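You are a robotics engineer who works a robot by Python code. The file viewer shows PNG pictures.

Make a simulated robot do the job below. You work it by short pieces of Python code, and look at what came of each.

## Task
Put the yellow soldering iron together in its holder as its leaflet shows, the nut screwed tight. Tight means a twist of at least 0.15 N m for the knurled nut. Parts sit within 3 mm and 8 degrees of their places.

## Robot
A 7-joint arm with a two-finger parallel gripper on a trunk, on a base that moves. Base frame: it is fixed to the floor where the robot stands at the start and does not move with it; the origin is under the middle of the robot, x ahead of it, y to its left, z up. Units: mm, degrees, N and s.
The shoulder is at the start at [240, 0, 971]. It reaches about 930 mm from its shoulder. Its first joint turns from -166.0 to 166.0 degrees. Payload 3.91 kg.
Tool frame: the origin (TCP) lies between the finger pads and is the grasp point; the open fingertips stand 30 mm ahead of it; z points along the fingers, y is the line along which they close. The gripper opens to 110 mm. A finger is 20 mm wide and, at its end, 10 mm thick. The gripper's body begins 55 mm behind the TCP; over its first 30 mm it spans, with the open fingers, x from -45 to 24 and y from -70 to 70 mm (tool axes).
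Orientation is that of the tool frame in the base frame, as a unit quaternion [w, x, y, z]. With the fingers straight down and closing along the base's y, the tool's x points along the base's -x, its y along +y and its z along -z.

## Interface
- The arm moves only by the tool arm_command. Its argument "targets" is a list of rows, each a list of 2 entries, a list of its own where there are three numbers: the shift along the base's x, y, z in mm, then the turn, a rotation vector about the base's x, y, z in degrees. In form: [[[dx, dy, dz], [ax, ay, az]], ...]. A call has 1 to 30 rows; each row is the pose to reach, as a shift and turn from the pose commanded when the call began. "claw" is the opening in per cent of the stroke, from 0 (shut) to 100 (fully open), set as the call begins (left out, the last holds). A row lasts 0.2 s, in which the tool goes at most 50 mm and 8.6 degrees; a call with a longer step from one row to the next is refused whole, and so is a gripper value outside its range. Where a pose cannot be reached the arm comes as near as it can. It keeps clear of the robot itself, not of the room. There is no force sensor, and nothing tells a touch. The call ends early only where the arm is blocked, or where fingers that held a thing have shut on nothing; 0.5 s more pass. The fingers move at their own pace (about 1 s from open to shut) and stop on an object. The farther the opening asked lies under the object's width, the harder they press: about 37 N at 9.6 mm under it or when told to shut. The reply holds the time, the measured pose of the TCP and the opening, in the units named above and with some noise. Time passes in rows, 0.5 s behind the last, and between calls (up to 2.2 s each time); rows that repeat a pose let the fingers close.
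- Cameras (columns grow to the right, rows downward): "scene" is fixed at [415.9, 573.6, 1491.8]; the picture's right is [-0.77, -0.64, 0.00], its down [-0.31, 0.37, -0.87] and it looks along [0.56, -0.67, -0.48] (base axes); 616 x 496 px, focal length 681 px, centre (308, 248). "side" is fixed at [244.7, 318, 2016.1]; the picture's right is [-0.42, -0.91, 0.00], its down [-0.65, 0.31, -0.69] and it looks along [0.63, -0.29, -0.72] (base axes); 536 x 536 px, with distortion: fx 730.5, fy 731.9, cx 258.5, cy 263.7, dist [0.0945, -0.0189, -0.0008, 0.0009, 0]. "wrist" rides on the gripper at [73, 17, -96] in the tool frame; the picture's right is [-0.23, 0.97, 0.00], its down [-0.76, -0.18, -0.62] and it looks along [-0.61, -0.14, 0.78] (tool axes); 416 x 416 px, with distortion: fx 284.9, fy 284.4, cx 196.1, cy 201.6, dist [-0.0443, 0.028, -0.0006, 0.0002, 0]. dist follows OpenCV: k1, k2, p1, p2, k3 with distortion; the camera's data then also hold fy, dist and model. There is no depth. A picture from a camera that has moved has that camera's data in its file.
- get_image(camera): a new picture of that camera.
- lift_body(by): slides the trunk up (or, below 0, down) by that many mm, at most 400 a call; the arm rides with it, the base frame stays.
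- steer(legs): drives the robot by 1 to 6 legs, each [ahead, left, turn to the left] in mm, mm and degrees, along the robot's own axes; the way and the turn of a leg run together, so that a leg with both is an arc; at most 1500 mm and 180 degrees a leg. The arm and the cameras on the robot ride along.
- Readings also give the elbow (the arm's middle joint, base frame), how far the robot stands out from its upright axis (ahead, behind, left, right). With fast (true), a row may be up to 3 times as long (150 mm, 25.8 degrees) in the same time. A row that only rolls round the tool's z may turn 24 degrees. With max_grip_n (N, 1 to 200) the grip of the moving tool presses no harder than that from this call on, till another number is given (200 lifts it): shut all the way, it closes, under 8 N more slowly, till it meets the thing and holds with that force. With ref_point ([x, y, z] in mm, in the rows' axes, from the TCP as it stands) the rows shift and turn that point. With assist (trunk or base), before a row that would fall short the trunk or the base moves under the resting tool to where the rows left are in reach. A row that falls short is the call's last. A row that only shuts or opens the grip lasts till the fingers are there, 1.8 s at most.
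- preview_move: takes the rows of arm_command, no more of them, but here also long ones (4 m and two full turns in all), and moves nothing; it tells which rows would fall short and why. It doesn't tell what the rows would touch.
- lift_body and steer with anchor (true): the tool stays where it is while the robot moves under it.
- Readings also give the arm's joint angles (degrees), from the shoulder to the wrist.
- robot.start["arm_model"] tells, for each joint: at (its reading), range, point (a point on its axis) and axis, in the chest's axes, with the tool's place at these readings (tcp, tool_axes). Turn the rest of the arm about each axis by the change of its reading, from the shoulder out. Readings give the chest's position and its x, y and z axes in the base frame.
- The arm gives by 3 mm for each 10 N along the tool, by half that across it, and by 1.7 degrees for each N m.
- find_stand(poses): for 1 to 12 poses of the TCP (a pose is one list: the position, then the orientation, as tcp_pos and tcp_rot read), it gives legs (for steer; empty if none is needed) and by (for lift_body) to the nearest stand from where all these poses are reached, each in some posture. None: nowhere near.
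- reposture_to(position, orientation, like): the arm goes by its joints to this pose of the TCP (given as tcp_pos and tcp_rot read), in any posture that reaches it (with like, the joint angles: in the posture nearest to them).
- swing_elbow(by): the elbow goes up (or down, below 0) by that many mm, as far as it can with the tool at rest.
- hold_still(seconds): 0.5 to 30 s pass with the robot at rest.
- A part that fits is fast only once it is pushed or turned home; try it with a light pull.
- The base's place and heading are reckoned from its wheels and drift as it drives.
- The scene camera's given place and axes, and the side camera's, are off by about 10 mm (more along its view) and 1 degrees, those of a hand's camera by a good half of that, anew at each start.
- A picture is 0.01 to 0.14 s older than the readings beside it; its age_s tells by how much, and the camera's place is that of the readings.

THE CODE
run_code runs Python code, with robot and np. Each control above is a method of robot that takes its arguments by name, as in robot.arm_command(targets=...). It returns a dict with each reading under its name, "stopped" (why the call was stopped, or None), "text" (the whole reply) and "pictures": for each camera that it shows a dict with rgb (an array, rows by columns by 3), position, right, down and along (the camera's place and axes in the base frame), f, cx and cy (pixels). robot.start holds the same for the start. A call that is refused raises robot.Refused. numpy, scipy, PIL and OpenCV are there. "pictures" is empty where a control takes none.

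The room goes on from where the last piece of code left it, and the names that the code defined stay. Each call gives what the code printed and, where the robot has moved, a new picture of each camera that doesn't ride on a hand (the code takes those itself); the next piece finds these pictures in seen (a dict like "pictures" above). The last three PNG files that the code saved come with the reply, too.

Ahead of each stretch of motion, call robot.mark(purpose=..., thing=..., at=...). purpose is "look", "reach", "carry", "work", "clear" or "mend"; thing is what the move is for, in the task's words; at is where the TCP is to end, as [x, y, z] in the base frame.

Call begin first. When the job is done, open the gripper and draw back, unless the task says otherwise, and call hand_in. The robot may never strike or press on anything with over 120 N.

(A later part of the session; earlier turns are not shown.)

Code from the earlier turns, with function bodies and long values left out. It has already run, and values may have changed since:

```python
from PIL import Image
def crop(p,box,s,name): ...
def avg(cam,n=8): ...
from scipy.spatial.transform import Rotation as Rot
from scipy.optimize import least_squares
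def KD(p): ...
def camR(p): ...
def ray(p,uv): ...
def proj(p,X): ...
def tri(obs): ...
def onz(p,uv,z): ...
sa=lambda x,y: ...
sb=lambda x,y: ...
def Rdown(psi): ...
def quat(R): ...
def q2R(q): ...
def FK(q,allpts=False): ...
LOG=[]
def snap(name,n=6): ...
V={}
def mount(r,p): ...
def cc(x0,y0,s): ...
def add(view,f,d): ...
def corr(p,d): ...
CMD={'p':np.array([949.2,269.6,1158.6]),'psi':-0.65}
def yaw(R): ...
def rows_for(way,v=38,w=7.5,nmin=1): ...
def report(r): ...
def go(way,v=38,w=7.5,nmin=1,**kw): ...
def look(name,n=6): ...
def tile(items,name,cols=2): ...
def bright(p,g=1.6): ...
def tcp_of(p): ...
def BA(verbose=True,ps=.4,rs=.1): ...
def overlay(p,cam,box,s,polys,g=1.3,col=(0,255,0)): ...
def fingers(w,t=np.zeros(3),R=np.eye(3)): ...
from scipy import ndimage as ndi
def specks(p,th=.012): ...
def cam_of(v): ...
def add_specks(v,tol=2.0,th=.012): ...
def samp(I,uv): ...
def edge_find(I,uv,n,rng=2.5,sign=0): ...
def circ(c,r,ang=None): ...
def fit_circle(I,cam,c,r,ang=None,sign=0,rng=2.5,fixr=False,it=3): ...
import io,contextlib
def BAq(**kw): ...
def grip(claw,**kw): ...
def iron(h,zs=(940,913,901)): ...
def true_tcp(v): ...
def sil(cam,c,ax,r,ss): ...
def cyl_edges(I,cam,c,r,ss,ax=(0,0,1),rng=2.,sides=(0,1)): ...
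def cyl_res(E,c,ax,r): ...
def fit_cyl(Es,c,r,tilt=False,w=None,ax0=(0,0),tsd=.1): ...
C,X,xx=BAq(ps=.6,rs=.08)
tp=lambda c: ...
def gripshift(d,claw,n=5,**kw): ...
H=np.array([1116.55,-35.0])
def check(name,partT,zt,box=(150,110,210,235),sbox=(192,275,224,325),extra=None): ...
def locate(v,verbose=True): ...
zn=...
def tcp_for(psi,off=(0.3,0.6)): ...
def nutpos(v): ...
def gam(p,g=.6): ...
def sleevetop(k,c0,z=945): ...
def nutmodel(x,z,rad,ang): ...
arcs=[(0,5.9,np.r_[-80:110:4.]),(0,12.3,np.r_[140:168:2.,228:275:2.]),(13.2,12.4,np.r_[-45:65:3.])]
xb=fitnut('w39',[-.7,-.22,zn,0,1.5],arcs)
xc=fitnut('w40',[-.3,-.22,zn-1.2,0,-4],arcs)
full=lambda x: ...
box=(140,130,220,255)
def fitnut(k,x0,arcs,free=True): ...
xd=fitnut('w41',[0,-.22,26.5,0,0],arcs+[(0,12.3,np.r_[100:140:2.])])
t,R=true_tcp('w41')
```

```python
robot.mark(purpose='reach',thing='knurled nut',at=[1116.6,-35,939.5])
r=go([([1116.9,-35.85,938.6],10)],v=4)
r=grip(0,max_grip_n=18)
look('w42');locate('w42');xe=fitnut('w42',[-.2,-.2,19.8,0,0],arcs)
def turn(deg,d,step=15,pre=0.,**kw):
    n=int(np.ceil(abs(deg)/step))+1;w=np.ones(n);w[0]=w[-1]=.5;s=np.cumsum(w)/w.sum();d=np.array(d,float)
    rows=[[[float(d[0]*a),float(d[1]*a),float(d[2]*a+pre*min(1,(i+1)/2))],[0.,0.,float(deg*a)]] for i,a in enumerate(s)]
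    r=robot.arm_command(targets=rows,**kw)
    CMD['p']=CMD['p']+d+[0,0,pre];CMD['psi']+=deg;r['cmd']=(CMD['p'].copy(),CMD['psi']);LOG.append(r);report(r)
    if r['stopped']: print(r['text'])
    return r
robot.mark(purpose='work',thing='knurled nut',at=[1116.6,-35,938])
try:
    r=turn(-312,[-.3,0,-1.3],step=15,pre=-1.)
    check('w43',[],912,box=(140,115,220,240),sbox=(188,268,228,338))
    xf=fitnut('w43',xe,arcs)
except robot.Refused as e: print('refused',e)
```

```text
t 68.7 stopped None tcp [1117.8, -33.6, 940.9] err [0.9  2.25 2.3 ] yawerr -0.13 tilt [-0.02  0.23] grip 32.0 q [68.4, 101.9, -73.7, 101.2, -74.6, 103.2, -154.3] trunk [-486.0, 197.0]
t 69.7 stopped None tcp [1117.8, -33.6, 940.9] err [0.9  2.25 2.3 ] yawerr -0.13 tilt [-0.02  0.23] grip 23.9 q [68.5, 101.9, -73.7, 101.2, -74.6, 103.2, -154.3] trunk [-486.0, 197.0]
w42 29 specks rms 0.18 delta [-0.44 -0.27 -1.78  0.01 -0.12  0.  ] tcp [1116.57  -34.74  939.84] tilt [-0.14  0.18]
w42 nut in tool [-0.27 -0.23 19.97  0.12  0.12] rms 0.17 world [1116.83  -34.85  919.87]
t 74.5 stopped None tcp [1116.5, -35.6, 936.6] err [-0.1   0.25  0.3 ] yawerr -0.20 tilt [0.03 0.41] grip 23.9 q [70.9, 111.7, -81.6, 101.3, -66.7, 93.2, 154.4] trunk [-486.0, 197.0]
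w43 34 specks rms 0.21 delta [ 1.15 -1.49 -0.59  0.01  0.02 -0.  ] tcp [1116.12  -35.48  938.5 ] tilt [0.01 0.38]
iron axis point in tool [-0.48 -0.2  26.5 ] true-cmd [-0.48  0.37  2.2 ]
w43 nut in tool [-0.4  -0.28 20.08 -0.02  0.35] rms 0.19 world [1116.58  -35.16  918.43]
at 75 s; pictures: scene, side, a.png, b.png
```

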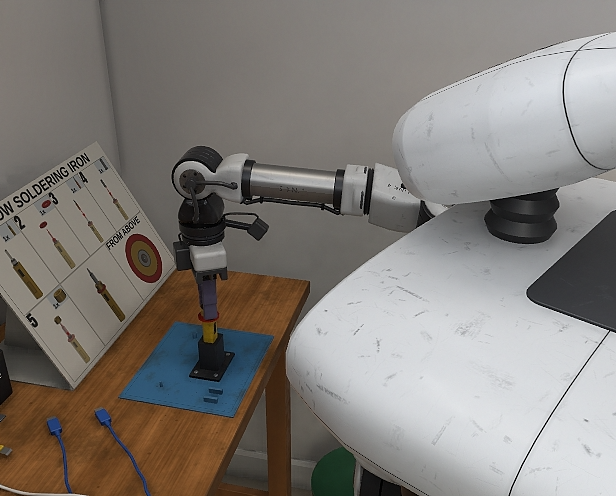

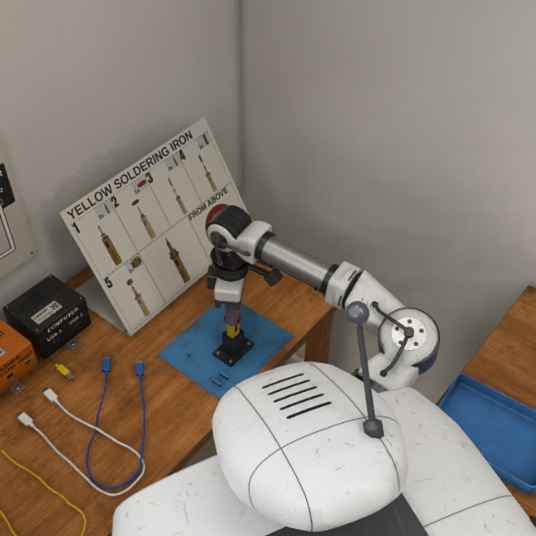

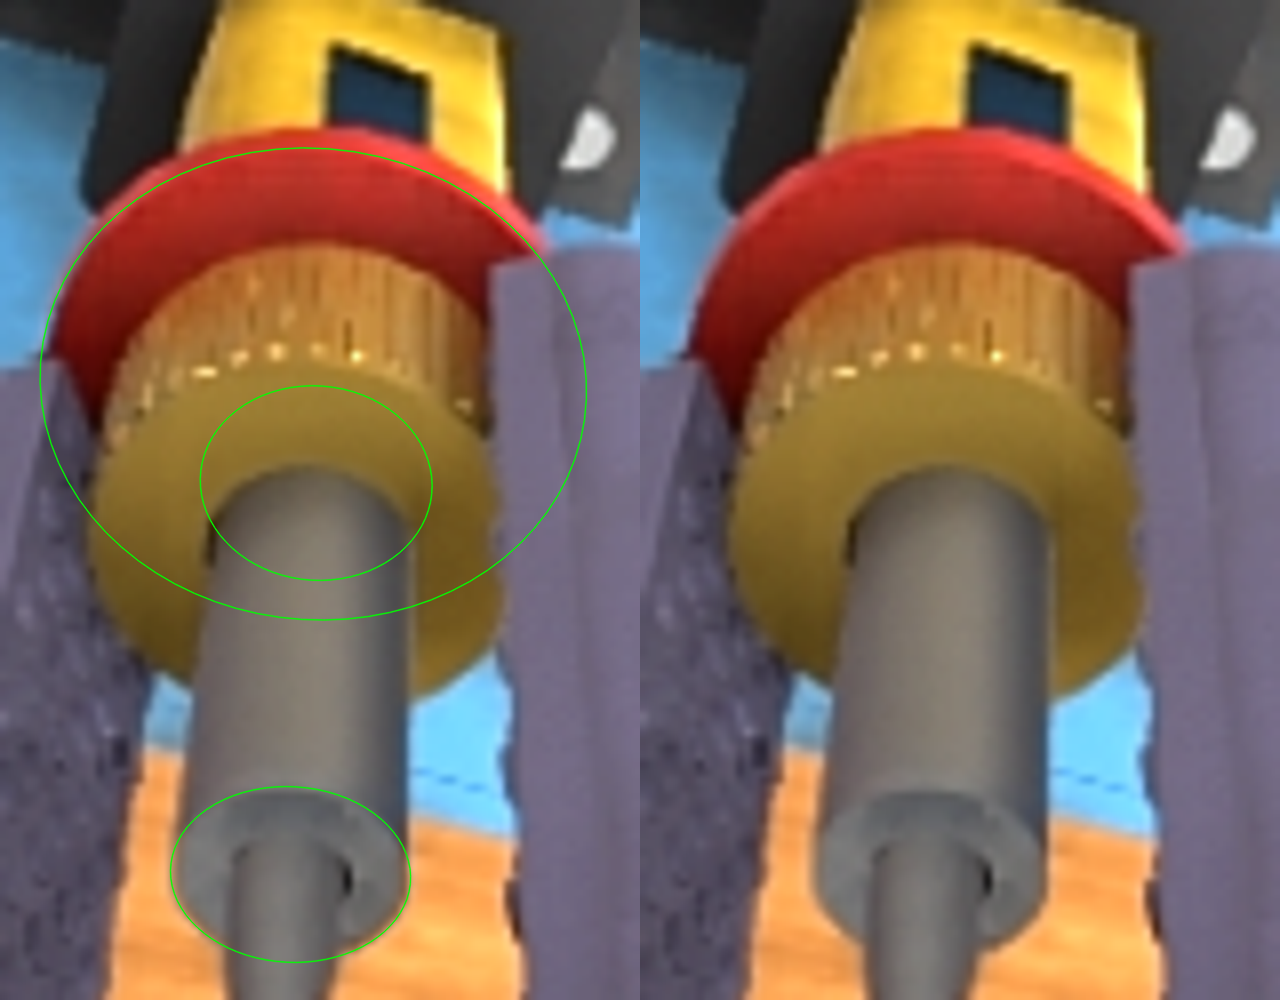

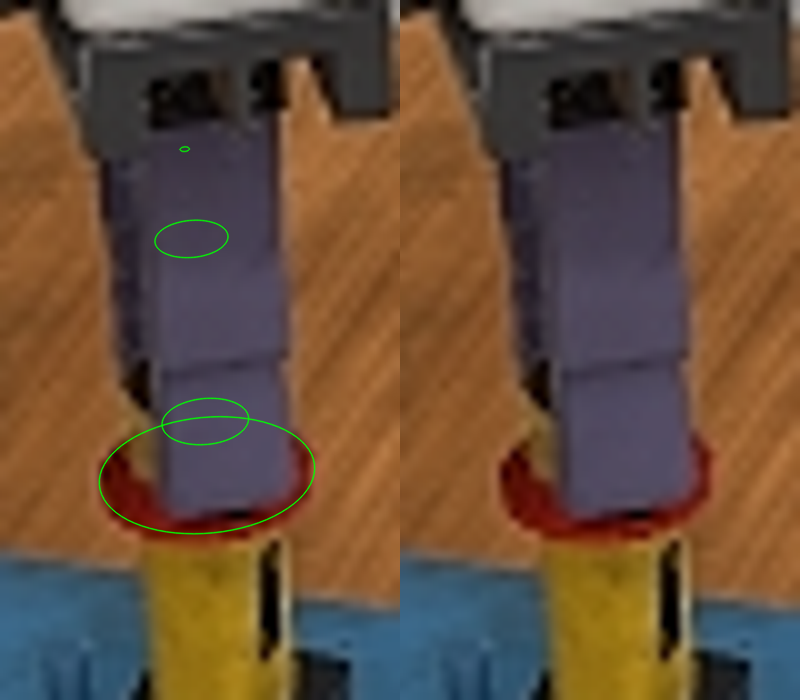

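```python
def yawerr(k): return (yaw(true_tcp(k)[1])-V[k]['cmd'][1]+180)%360-180
def rewind(k,ztop,psi=15):
    grip(29)
    turn(psi-CMD['psi'],np.array([1116.9,-35.9,ztop+20-1.2])-CMD['p'],step=22)
    look(k);locate(k);x=fitnut(k,[0,-.1,20,0,0],arcs);print('yawerr',yawerr(k));return x
robot.mark(purpose='work',thing='knurled nut',at=[1116.6,-35,937])
x=rewind('w44',918.45)
if np.hypot(x[0],x[1])<1.2:
    grip(0,max_grip_n=18);look('w45');locate('w45')
    r=turn(-324,[-.1,0.1,-1.35],step=15,pre=-.7)
    check('w46',[],912,box=(140,115,220,240),sbox=(188,268,228,338))
    xf=fitnut('w46',xe,arcs);print([(k,round(yawerr(k),2)) for k in('w42','w43','w45','w46')])
    tile([(gam(V[k],.9),(150,138,205,172),10) for k in('w42','w43','w45','w46')],'b.png')
```

```text
t 75.3 stopped None tcp [1116.1, -35.1, 938.9] err [-0.5   0.75  2.6 ] yawerr -0.26 tilt [0.05 0.16] grip 32.0 q [70.9, 111.6, -81.7, 101.5, -66.8, 93.1, 154.5] trunk [-486.0, 197.0]
t 79.1 stopped None tcp [1116.8, -34.7, 938.1] err [-0.1   1.2   0.85] yawerr 0.17 tilt [0.08 0.24] grip 32.0 q [69.0, 102.6, -74.5, 101.6, -74.0, 102.0, -159.8] trunk [-486.0, 197.0]
w44 24 specks rms 0.17 delta [-0.01 -0.59 -0.37  0.02  0.03  0.05] tcp [1115.5   -35.08  938.16] tilt [0.1  0.26]
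w44 nut in tool [-1.13  0.01 19.8  -0.21  0.55] rms 0.15 world [1116.63  -34.69  918.36]
yawerr 0.19430879966989778
t 80.1 stopped None tcp [1116.7, -34.5, 938.3] err [-0.2   1.4   1.05] yawerr 0.17 tilt [0.08 0.24] grip 24.0 q [69.0, 102.6, -74.5, 101.7, -74.0, 102.0, -159.7] trunk [-486.0, 197.0]
w45 27 specks rms 0.18 delta [ 0.17 -0.52 -0.48  0.01 -0.03  0.07] tcp [1115.4   -34.82  938.41] tilt [0.11 0.22]
t 85.3 stopped None tcp [1115.9, -34.2, 936.8] err [-0.9  1.6  1.6] yawerr -0.33 tilt [0.21 0.1 ] grip 24.0 q [71.4, 114.8, -84.1, 101.8, -64.6, 90.2, 160.6] trunk [-486.0, 197.0]
w46 36 specks rms 0.20 delta [ 1.43 -0.65 -0.2   0.03  0.13 -0.09] tcp [1115.3   -35.2   936.87] tilt [0.18 0.06]
iron axis point in tool [-0.88 -0.79 24.87] true-cmd [-1.5   0.6   1.67]
w46 nut in tool [-1.1  -0.28 19.86 -0.04  0.37] rms 0.17 world [1116.28  -34.5   917.01]
[('w42', np.float64(-0.17)), ('w43', np.float64(-0.22)), ('w45', np.float64(0.14)), ('w46', np.float64(-0.4))]
at 85 s; pictures: scene, side, a.png, b.png
```

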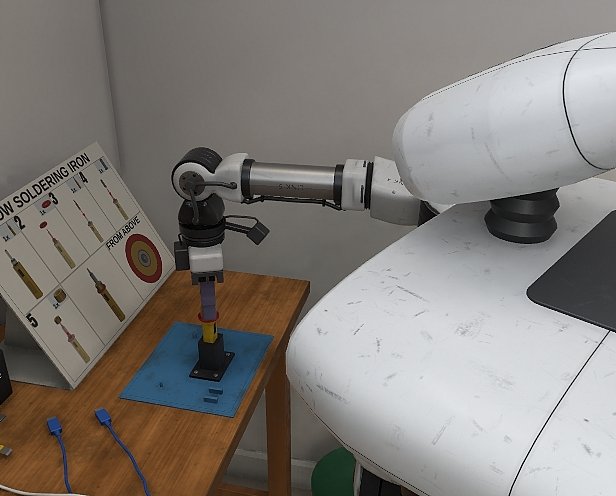

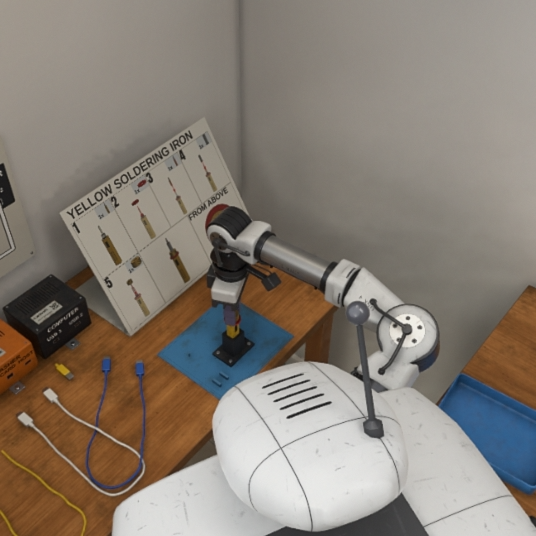

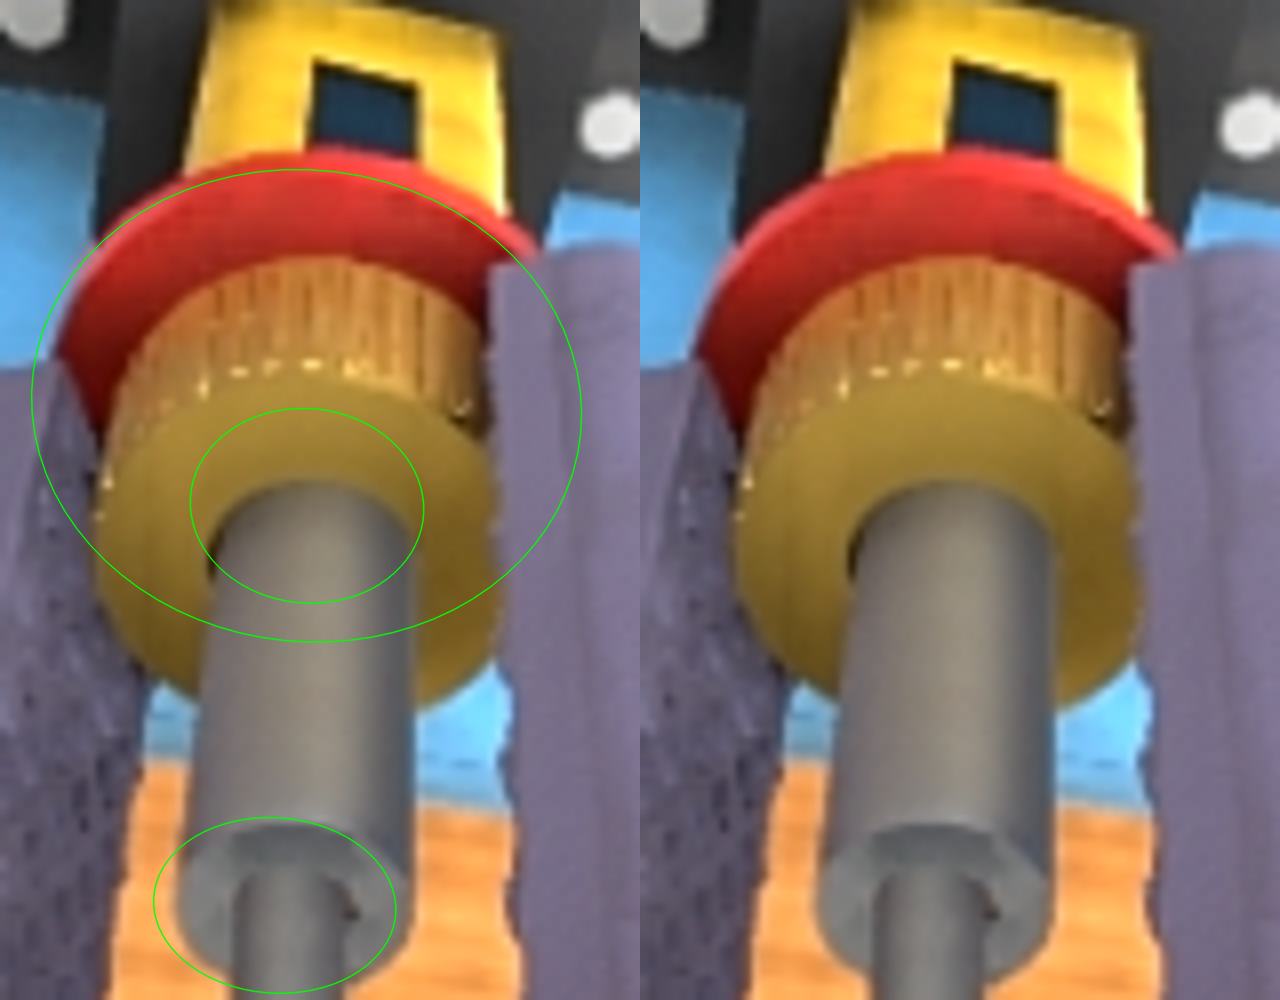

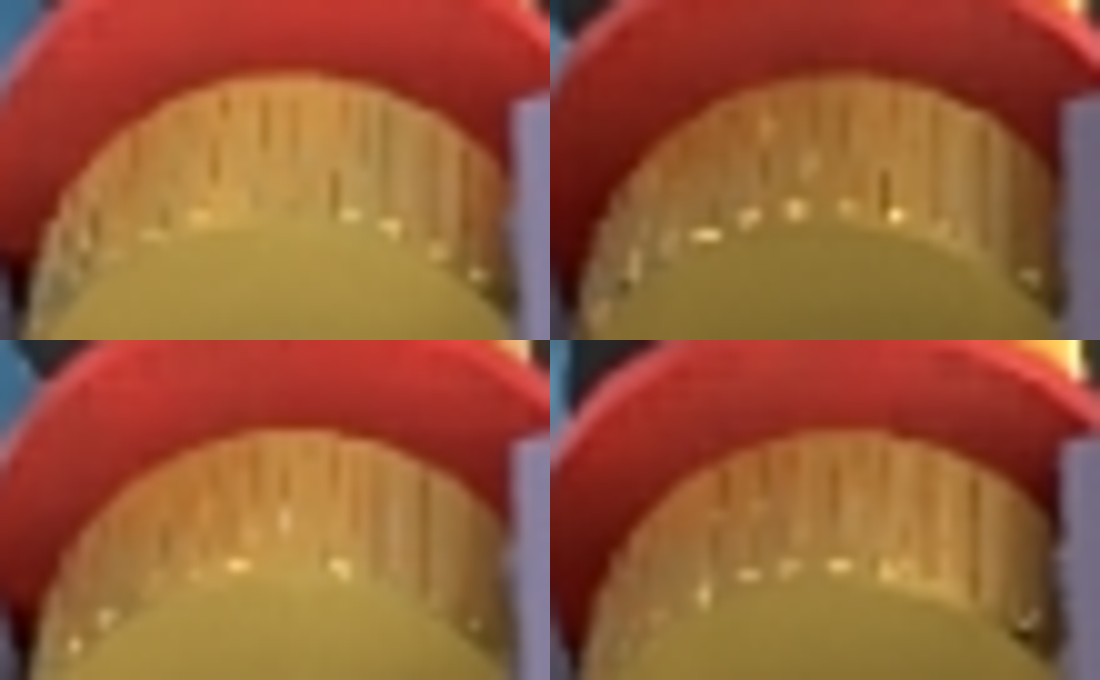

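```python
def rewind(k,ztop,psi=15,xy=(1117.6,-35.8)):
    grip(29)
    turn(psi-CMD['psi'],np.array([*xy,ztop+20-1.0])-CMD['p'],step=22)
    look(k);locate(k);x=fitnut(k,[-.3,-.1,20,0,0],arcs);print('yawerr',yawerr(k));return x
robot.mark(purpose='work',thing='knurled nut',at=[1116.6,-35,935.7])
x=rewind('w47',917.0)
if np.hypot(x[0],x[1])<1.2:
    grip(0,max_grip_n=18);look('w48');locate('w48')
    r=turn(-324,[-.3,0.1,-1.35],step=15,pre=-.5)
    check('w49',[],912,box=(140,115,220,240),sbox=(188,268,228,338))
    xf=fitnut('w49',x,arcs);print([(k,round(yawerr(k),2)) for k in('w48','w49')])
    tile([(gam(V[k],.9),(150,138,205,172),10) for k in('w48','w49')],'b.png')
```

```text
t 86.0 stopped None tcp [1116.7, -35.2, 936.1] err [-0.1  0.6  0.9] yawerr -0.18 tilt [0.05 0.15] grip 32.1 q [71.5, 114.7, -84.1, 101.9, -64.7, 90.1, 160.3] trunk [-486.0, 197.0]
t 89.7 stopped None tcp [1117.3, -34.2, 938.3] err [-0.3  1.6  2.3] yawerr 0.17 tilt [0.18 0.37] grip 32.1 q [68.3, 100.9, -73.3, 101.4, -75.5, 103.5, -159.5] trunk [-486.0, 197.0]
w47 27 specks rms 0.16 delta [-0.49 -1.09 -0.64  0.02  0.05  0.05] tcp [1116.76  -35.09  937.12] tilt [0.15 0.34]
w47 nut in tool [ 0.22  0.17 20.17  0.    0.34] rms 0.16 world [1116.55  -34.86  916.95]
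yawerr 0.23333842857005038
t 90.6 stopped None tcp [1117.3, -34.0, 937.9] err [-0.3  1.8  1.9] yawerr -0.05 tilt [0.21 0.14] grip 23.3 q [68.3, 100.9, -73.4, 101.5, -75.5, 103.5, -159.2] trunk [-486.0, 197.0]
w48 30 specks rms 0.17 delta [ 1.17 -1.61 -0.88  0.07 -0.    0.01] tcp [1116.94  -34.84  936.7 ] tilt [0.08 0.26]
t 95.6 stopped None tcp [1118.0, -34.3, 936.1] err [0.7  1.4  1.95] yawerr -0.18 tilt [-0.26  0.01] grip 22.5 q [70.7, 111.8, -82.1, 101.6, -67.0, 93.0, 161.5] trunk [-486.0, 197.0]
w49 38 specks rms 0.20 delta [ 0.38 -0.7  -1.07 -0.02  0.07 -0.1 ] tcp [1116.43  -34.84  935.25] tilt [-0.14 -0.01]
iron axis point in tool [ 0.01 -0.23 23.25] true-cmd [-0.87  0.86  1.1 ]
w49 nut in tool [-0.69 -0.31 19.67  0.1   0.39] rms 0.22 world [1117.06  -34.51  915.58]
[('w48', np.float64(-0.05)), ('w49', np.float64(-0.16))]
at 96 s; pictures: scene, side, a.png, b.png
```

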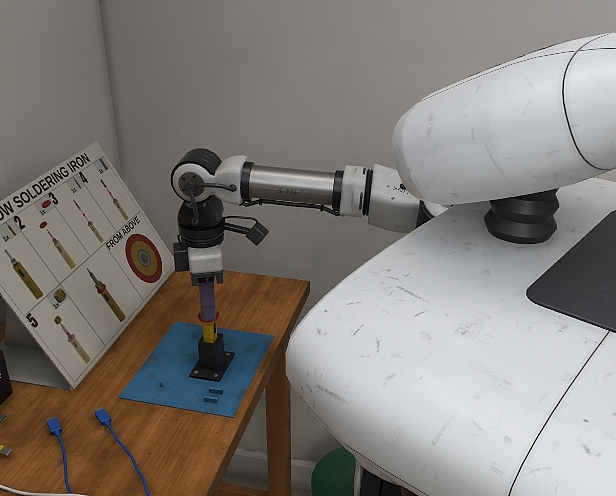

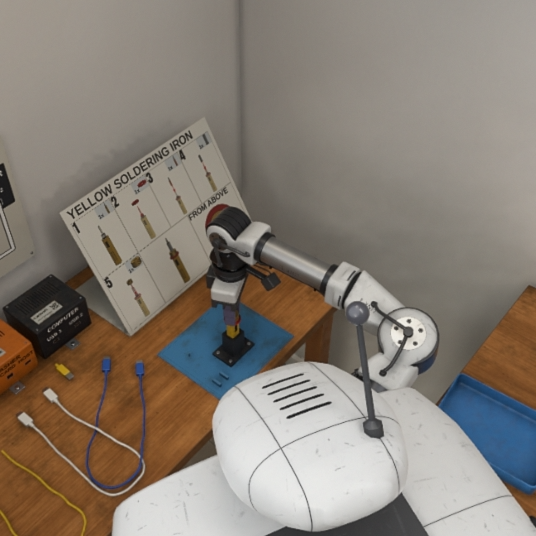

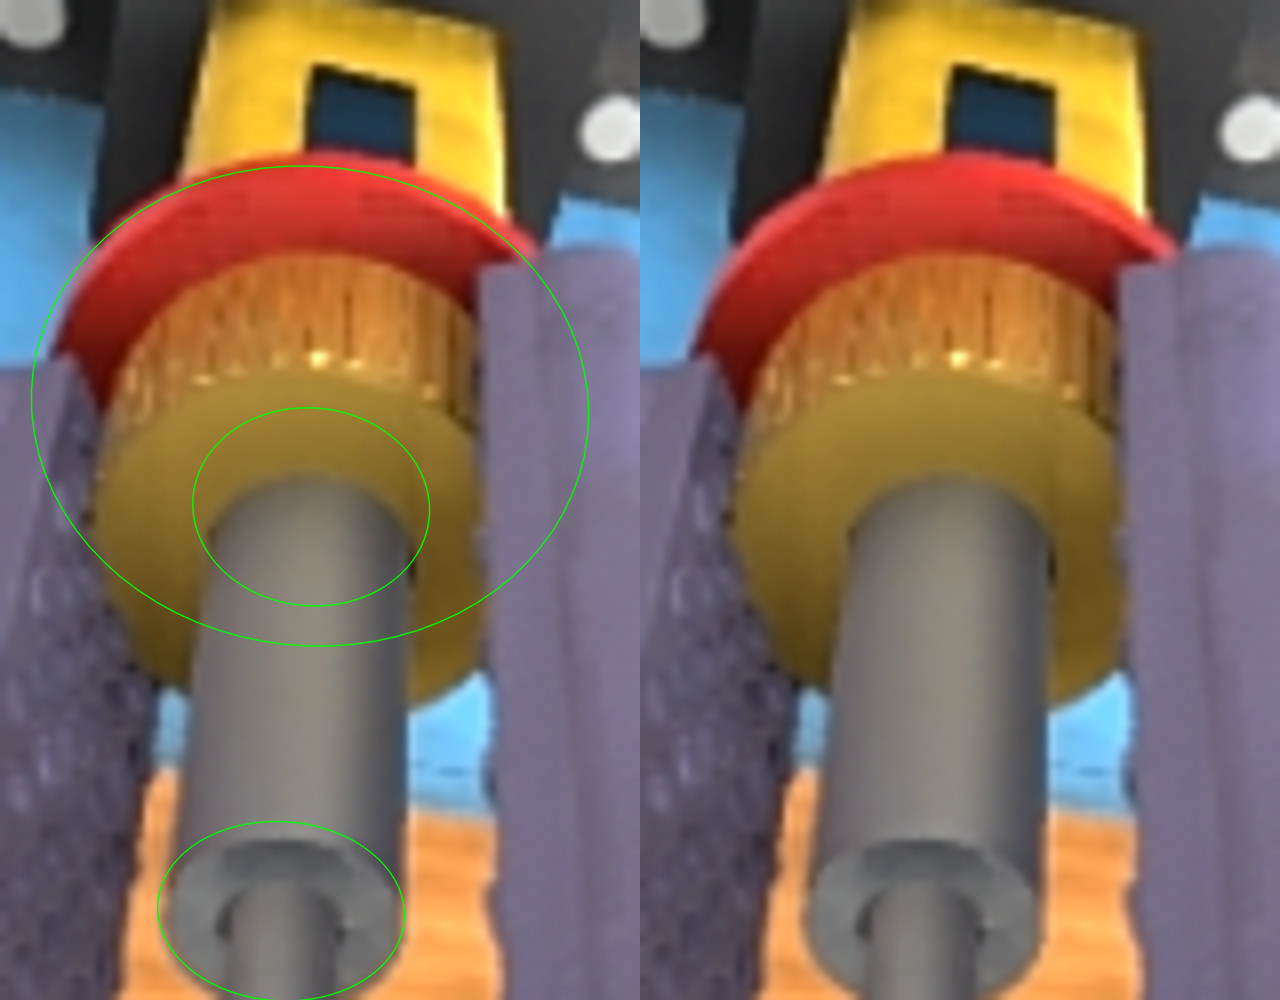

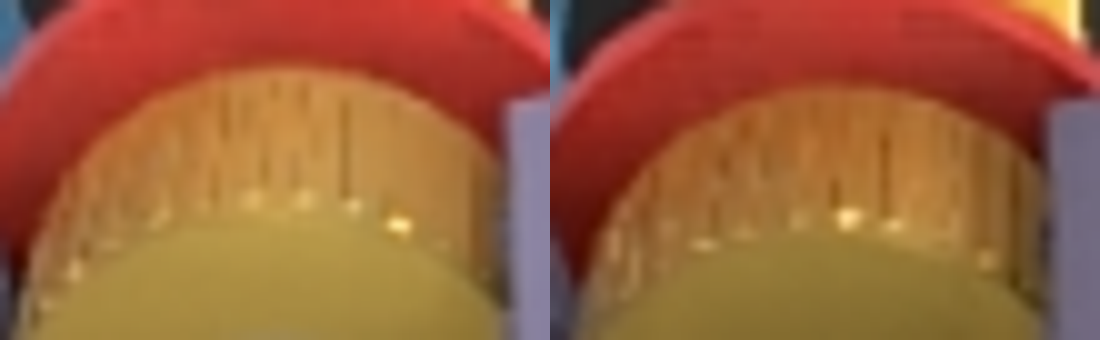

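```python
robot.mark(purpose='work',thing='knurled nut',at=[1116.6,-35,935])
x=rewind('w50',915.6,xy=(1117.5,-35.7))
if np.hypot(x[0],x[1])<1.3:
    grip(0,max_grip_n=18);look('w51');locate('w51');fitnut('w51',x,arcs)
    r=turn(-170,[-.6,0.1,-.6],step=12,pre=-.5)
    check('w52',[],912,box=(140,115,220,240),sbox=(188,268,228,338))
    xf=fitnut('w52',x,arcs);print([(k,round(yawerr(k),2)) for k in('w51','w52')])
    tile([(gam(V[k],.9),(150,138,205,172),10) for k in('w51','w52')],'b.png')
```

```text
t 96.3 stopped None tcp [1118.2, -34.3, 936.1] err [0.9  1.4  1.95] yawerr -0.18 tilt [-0.15  0.05] grip 31.3 q [70.7, 111.8, -82.1, 101.5, -66.9, 93.0, 161.5] trunk [-486.0, 197.0]
t 100.0 stopped None tcp [1117.2, -36.5, 936.1] err [-0.3 -0.8  1.5] yawerr 0.17 tilt [0.07 0.36] grip 31.3 q [69.0, 102.4, -74.8, 101.7, -74.2, 101.7, -159.8] trunk [-486.0, 197.0]
w50 25 specks rms 0.17 delta [-0.35 -1.16 -0.93  0.02  0.01  0.07] tcp [1115.96  -35.56  935.39] tilt [0.06 0.38]
w50 nut in tool [-0.74  0.37 19.84  0.12  0.54] rms 0.19 world [1116.59  -34.88  915.55]
yawerr 0.104003448604999
t 100.9 stopped None tcp [1117.1, -36.3, 936.4] err [-0.4 -0.6  1.8] yawerr 0.17 tilt [-0.05  0.34] grip 23.1 q [69.0, 102.4, -74.8, 101.7, -74.2, 101.7, -159.7] trunk [-486.0, 197.0]
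w51 26 specks rms 0.14 delta [-0.31 -1.09 -0.74  0.05 -0.02  0.11] tcp [1115.96  -35.39  935.63] tilt [0.02 0.38]
w51 nut in tool [-0.65 -0.3  19.91 -0.1   0.48] rms 0.20 world [1116.66  -35.39  915.72]
t 104.5 stopped None tcp [1116.9, -35.1, 935.1] err [0.  0.5 1.6] yawerr -0.18 tilt [-0.34 -0.07] grip 23.8 q [70.8, 112.1, -82.4, 101.7, -66.8, 92.7, 7.5] trunk [-486.0, 197.0]
w52 27 specks rms 0.13 delta [ 0.55 -0.62 -0.61 -0.01  0.09 -0.09] tcp [1117.12  -34.98  934.57] tilt [-0.19 -0.16]
iron axis point in tool [-0.43 -0.25 22.57] true-cmd [0.22 0.62 1.07]
w52 nut in tool [-0.57 -0.27 19.27  0.24  0.65] rms 0.22 world [1116.43  -35.03  915.3 ]
[('w51', np.float64(0.04)), ('w52', np.float64(-0.08))]
at 104 s; pictures: scene, side, a.png, b.png
```

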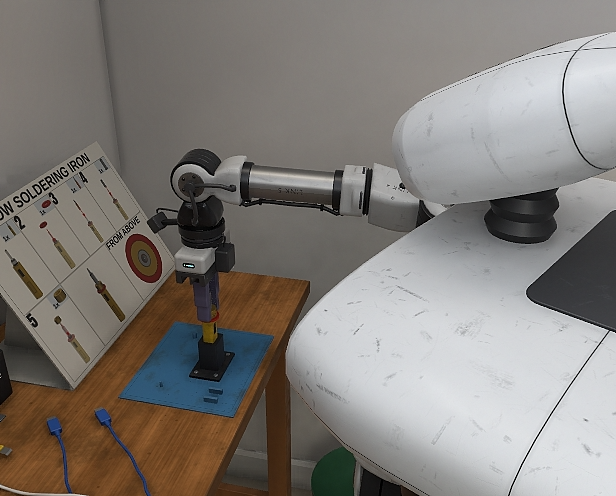

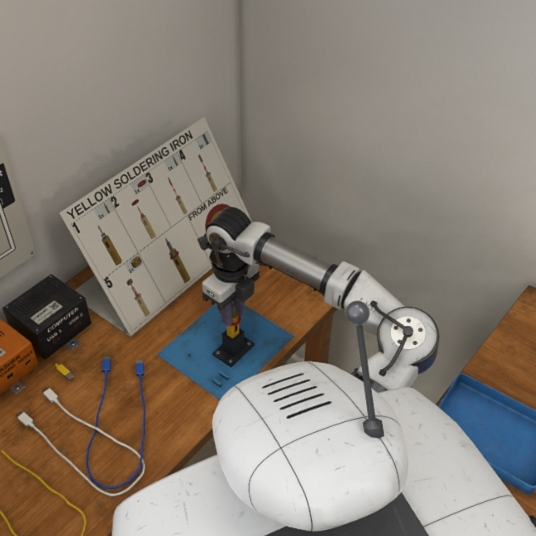

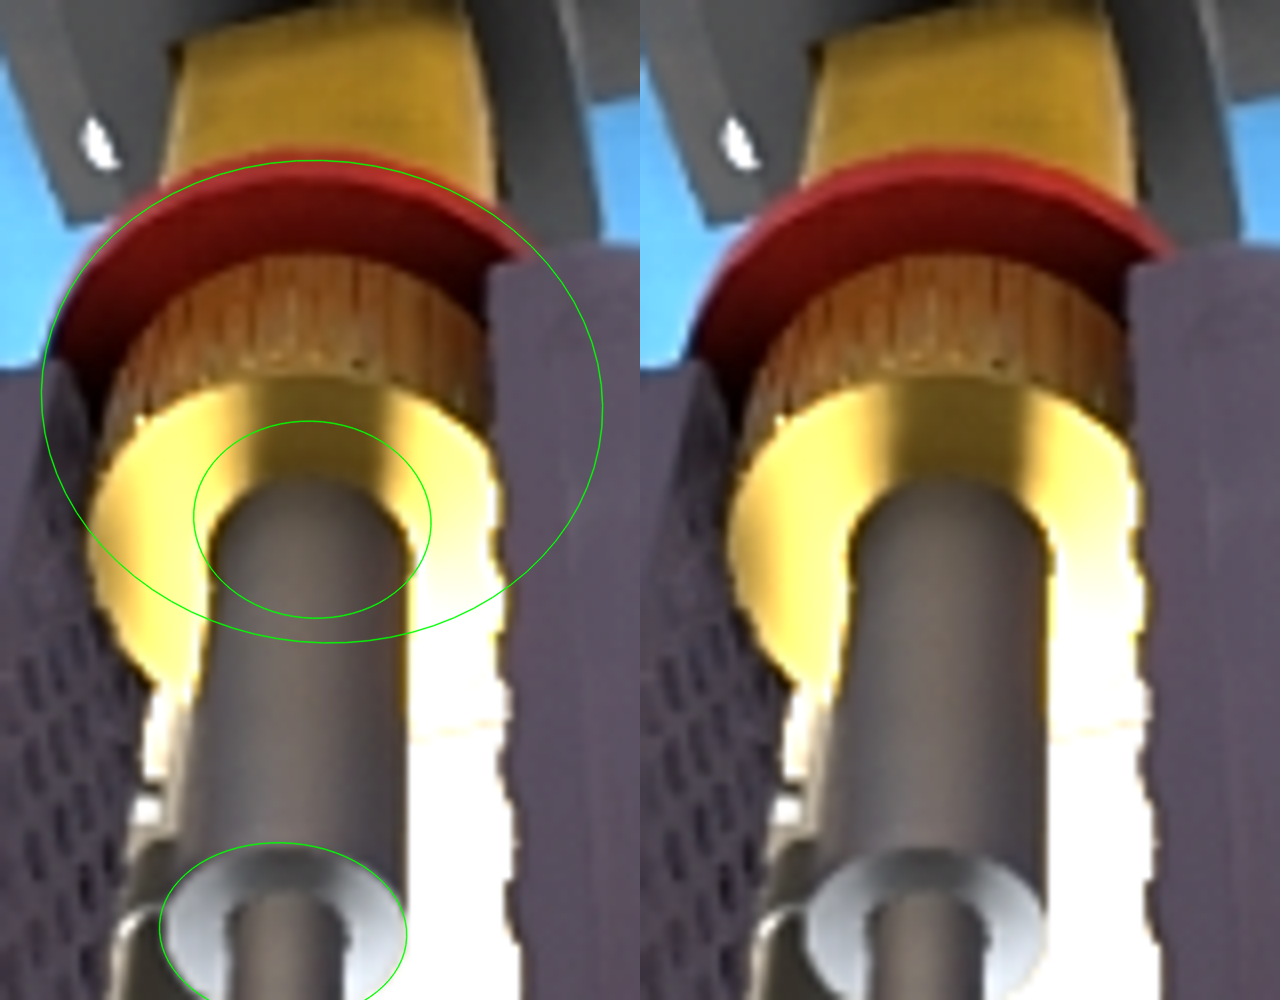

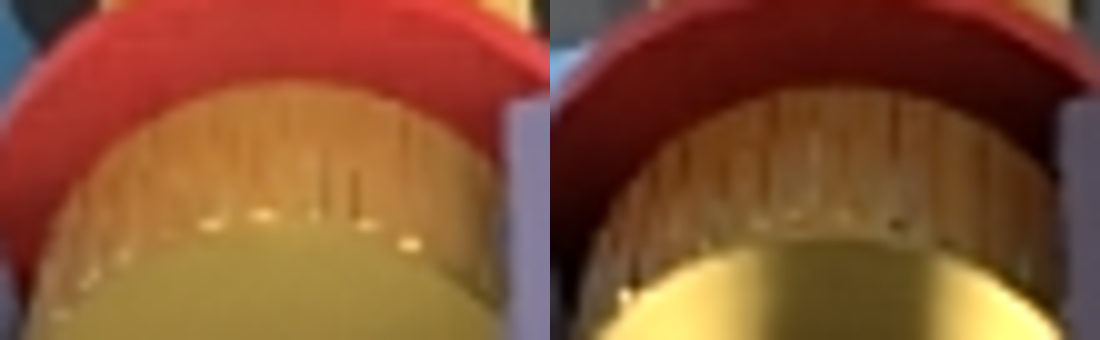

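```python
r=turn(-15,[0,0,0],step=1.7)
look('w53',12);locate('w53');xf=fitnut('w53',xf,arcs);print([(k,round(yawerr(k),2)) for k in('w51','w52','w53')])
tile([(gam(V[k],.6),(150,138,205,172),10) for k in('w52','w53')],'b.png')
def unwrap(k,x):
    ang=np.r_[-45:65:.25];zs=np.linspace(2.5,11,24)
    G=V[k]['float'].sum(2);M=np.array([samp(G,proj(C['T'],nutmodel(x,z,12.45,ang))) for z in zs])
    s=M.mean(0);s=s/ndi.gaussian_filter1d(s,30)-1;return ang,s,M
def phase(k,x,N=None):
    ang,s,M=unwrap(k,x);w=np.hanning(len(s));Ns=np.arange(24,80)
    A=np.array([np.sum(w*s*np.exp(-1j*np.radians(ang)*n)) for n in Ns]);n=N or Ns[abs(A).argmax()];a=A[Ns==n][0]
    print(k,'ribs',n,'amp %.2f'%abs(a),'phase deg %.2f'%(-np.degrees(np.angle(a))/n))
for k in('w42','w43','w45','w46','w48','w49','w51','w52','w53'):
    with contextlib.redirect_stdout(io.StringIO()): y=fitnut(k,[-.5,-.25,19.8,0,0],arcs)
    phase(k,y);phase(k,y,36)
```

```text
t 106.7 stopped None tcp [1117.2, -35.0, 935.6] err [0.3 0.6 2.1] yawerr 0.67 tilt [-0.22 -0.14] grip 22.5 q [70.4, 110.1, -80.9, 101.6, -68.4, 94.6, 22.5] trunk [-486.0, 197.0]
w53 21 specks rms 0.11 delta [-0.52 -0.38 -1.35  0.02  0.11 -0.12] tcp [1117.17  -35.13  935.01] tilt [-0.16 -0.12]
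w53 nut in tool [-0.86 -0.26 19.23 -0.11  0.54] rms 0.21 world [1116.23  -35.07  915.78]
[('w51', np.float64(0.04)), ('w52', np.float64(-0.08)), ('w53', np.float64(0.59))]
w42 ribs 40 amp 2.47 phase deg 3.41
w42 ribs 36 amp 0.44 phase deg -2.34
w43 ribs 35 amp 2.91 phase deg -1.56
w43 ribs 36 amp 2.80 phase deg -0.89
w45 ribs 34 amp 2.48 phase deg 4.85
w45 ribs 36 amp 1.78 phase deg -4.31
w46 ribs 34 amp 4.45 phase deg 5.25
w46 ribs 36 amp 3.78 phase deg -3.89
w48 ribs 42 amp 2.06 phase deg -2.81
w48 ribs 36 amp 0.79 phase deg 0.67
w49 ribs 34 amp 3.91 phase deg -2.95
w49 ribs 36 amp 3.28 phase deg -1.92
w51 ribs 48 amp 1.10 phase deg 3.06
w51 ribs 36 amp 0.44 phase deg 2.16
w52 ribs 24 amp 3.38 phase deg -6.18
w52 ribs 36 amp 0.47 phase deg -0.03
w53 ribs 33 amp 3.44 phase deg 3.04
w53 ribs 36 amp 1.79 phase deg 2.79
at 107 s; pictures: scene, side, b.png
```

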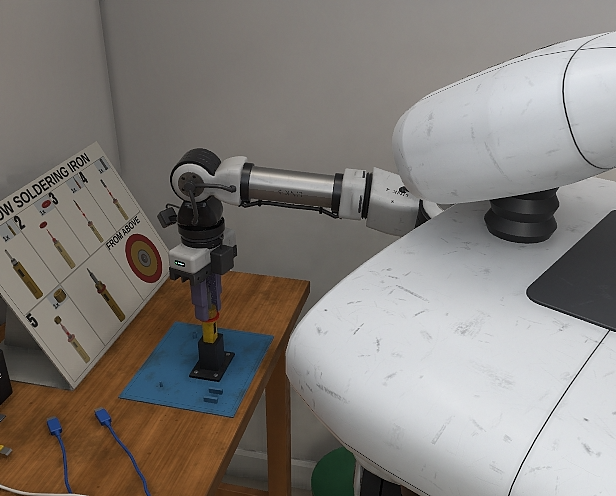

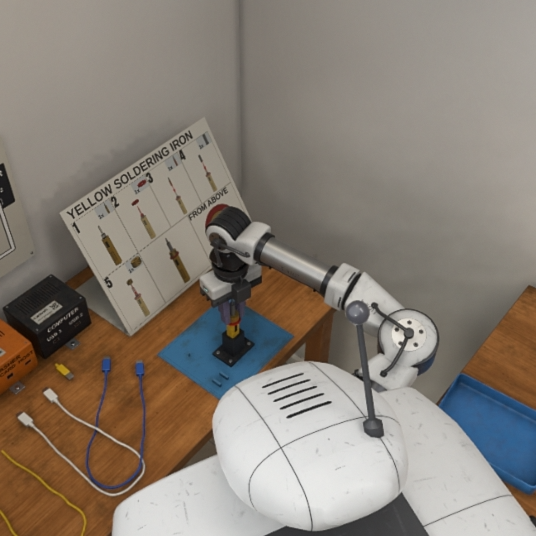

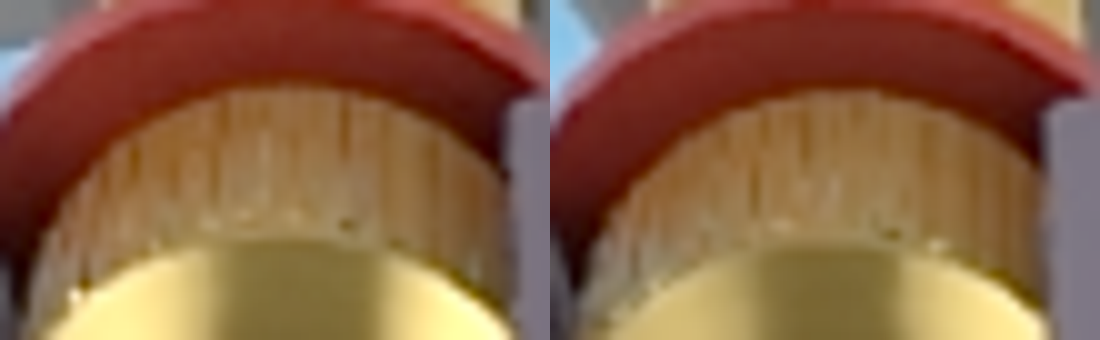

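```python
robot.mark(purpose='clear',thing='knurled nut',at=[1117,-35,935])
r=grip(45)
check('w54',[],912,box=(140,115,220,280),sbox=(188,268,228,358))
xg=fitnut('w54',[-.5,-.2,19.5,0,0],arcs);print([(k,round(yawerr(k),2)) for k in('w53','w54')])
```

```text
t 107.4 stopped None tcp [1117.6, -35.1, 933.7] err [0.7 0.5 0.2] yawerr 0.21 tilt [-0.33 -0.14] grip 49.3 q [70.4, 110.1, -81.0, 101.7, -68.4, 94.5, 23.0] trunk [-486.0, 197.0]
w54 21 specks rms 0.13 delta [ 1.9  -0.39  0.08 -0.05  0.04  0.12] tcp [1117.27  -34.87  934.01] tilt [-0.26 -0.25]
iron axis point in tool [-0.62 -0.07 22.02] true-cmd [0.37 0.73 0.51]
w54 nut in tool [-0.65 -0.23 18.72  0.46  0.14] rms 0.16 world [1116.51  -34.84  915.29]
[('w53', np.float64(0.59)), ('w54', np.float64(0.09))]
at 107 s; pictures: scene, side, a.png, b.png
```

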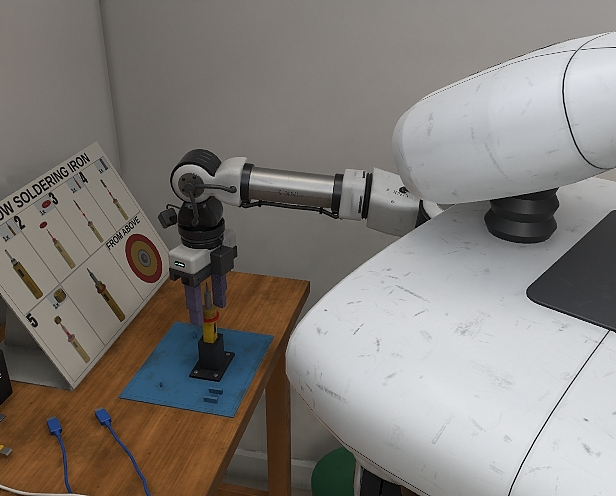

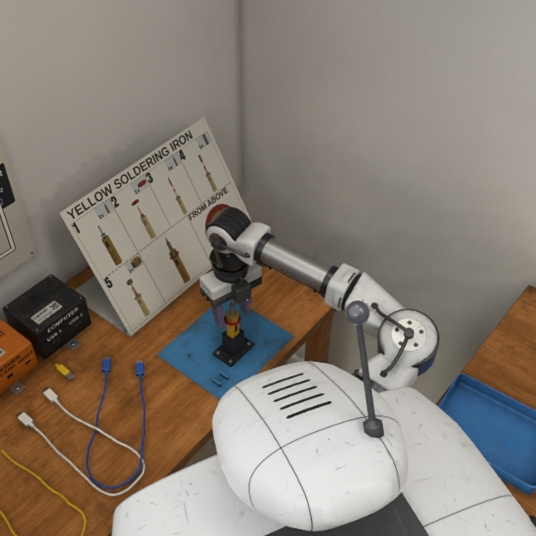

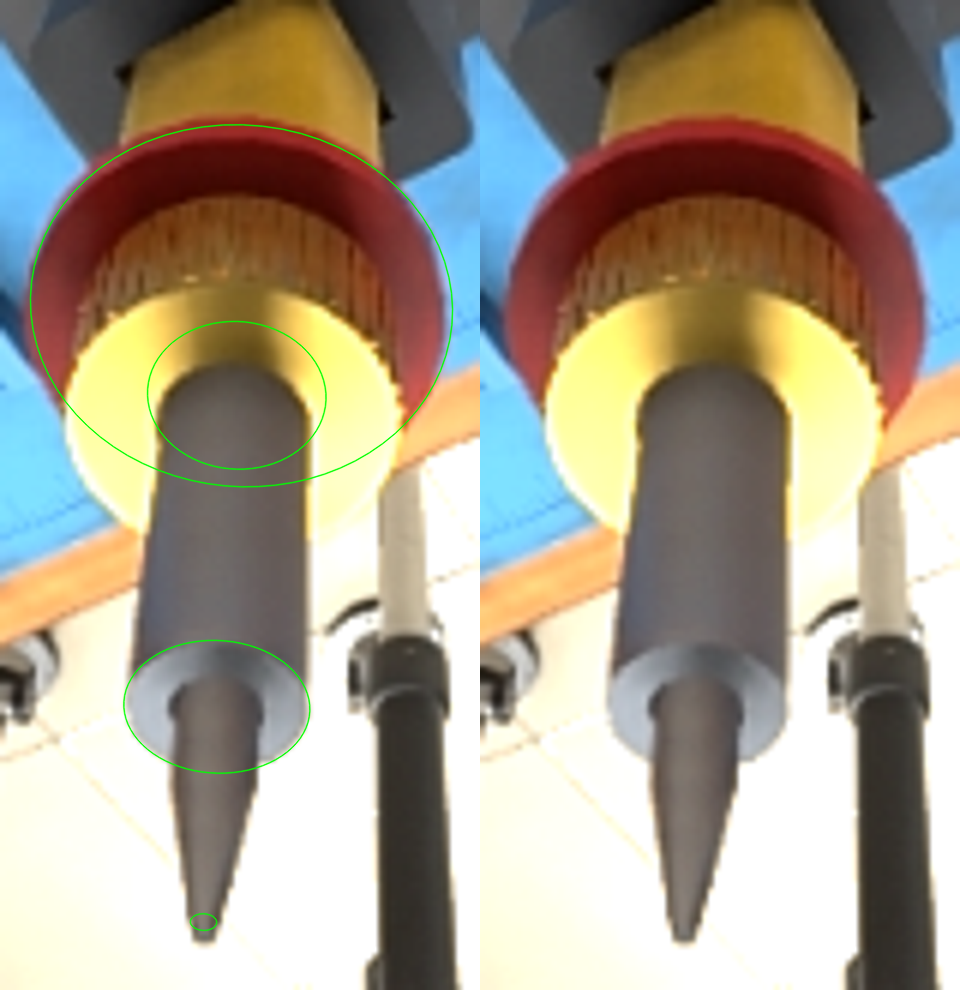

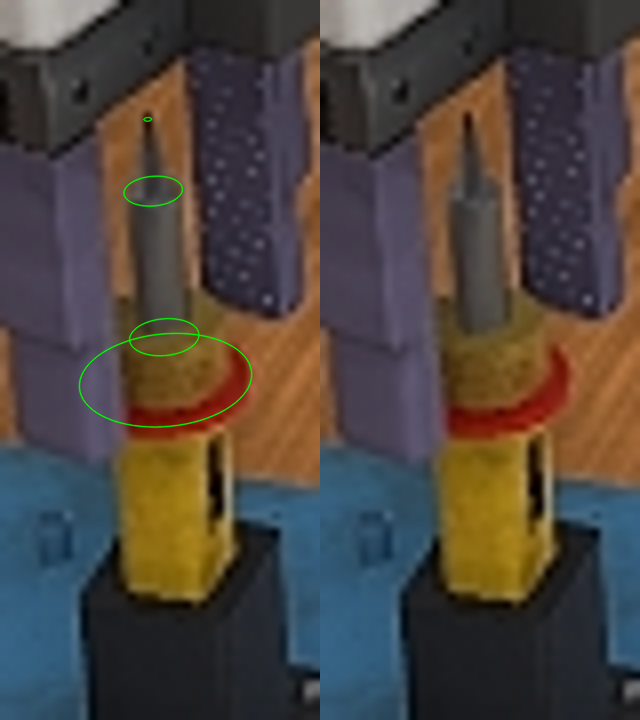

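```python
robot.mark(purpose='clear',thing='soldering iron',at=[1085,-45,1050])
r=go([([1116.9,-35.6,1005],CMD['psi']),([1085,-45,1050],CMD['psi'])],v=28,claw=100)
look('w55');locate('w55');V['S55']=avg('scene',8);V['D55']=avg('side',8)
tile([(bright(V['S'],1.2),(170,270,260,400),7),(bright(V['S55'],1.45),(170,270,260,400),7)],'a.png')
crop(bright(V['w55'],1.2),(0,0,416,416),2.5,'b.png')
```

```text
t 109.1 stopped None tcp [1085.9, -43.0, 1051.2] err [0.9 2.  1.2] yawerr -0.02 tilt [-0.11 -0.01] grip 110.3 q [74.0, 117.8, -70.4, 95.6, -59.3, 104.6, 19.9] trunk [-486.0, 197.0]
w55 13 specks rms 0.19 delta [ 1.29 -0.98 -0.02  0.01  0.05  0.14] tcp [1085.55  -43.71 1050.67] tilt [-0.06 -0.12]
at 109 s; pictures: scene, side, a.png, b.png
```

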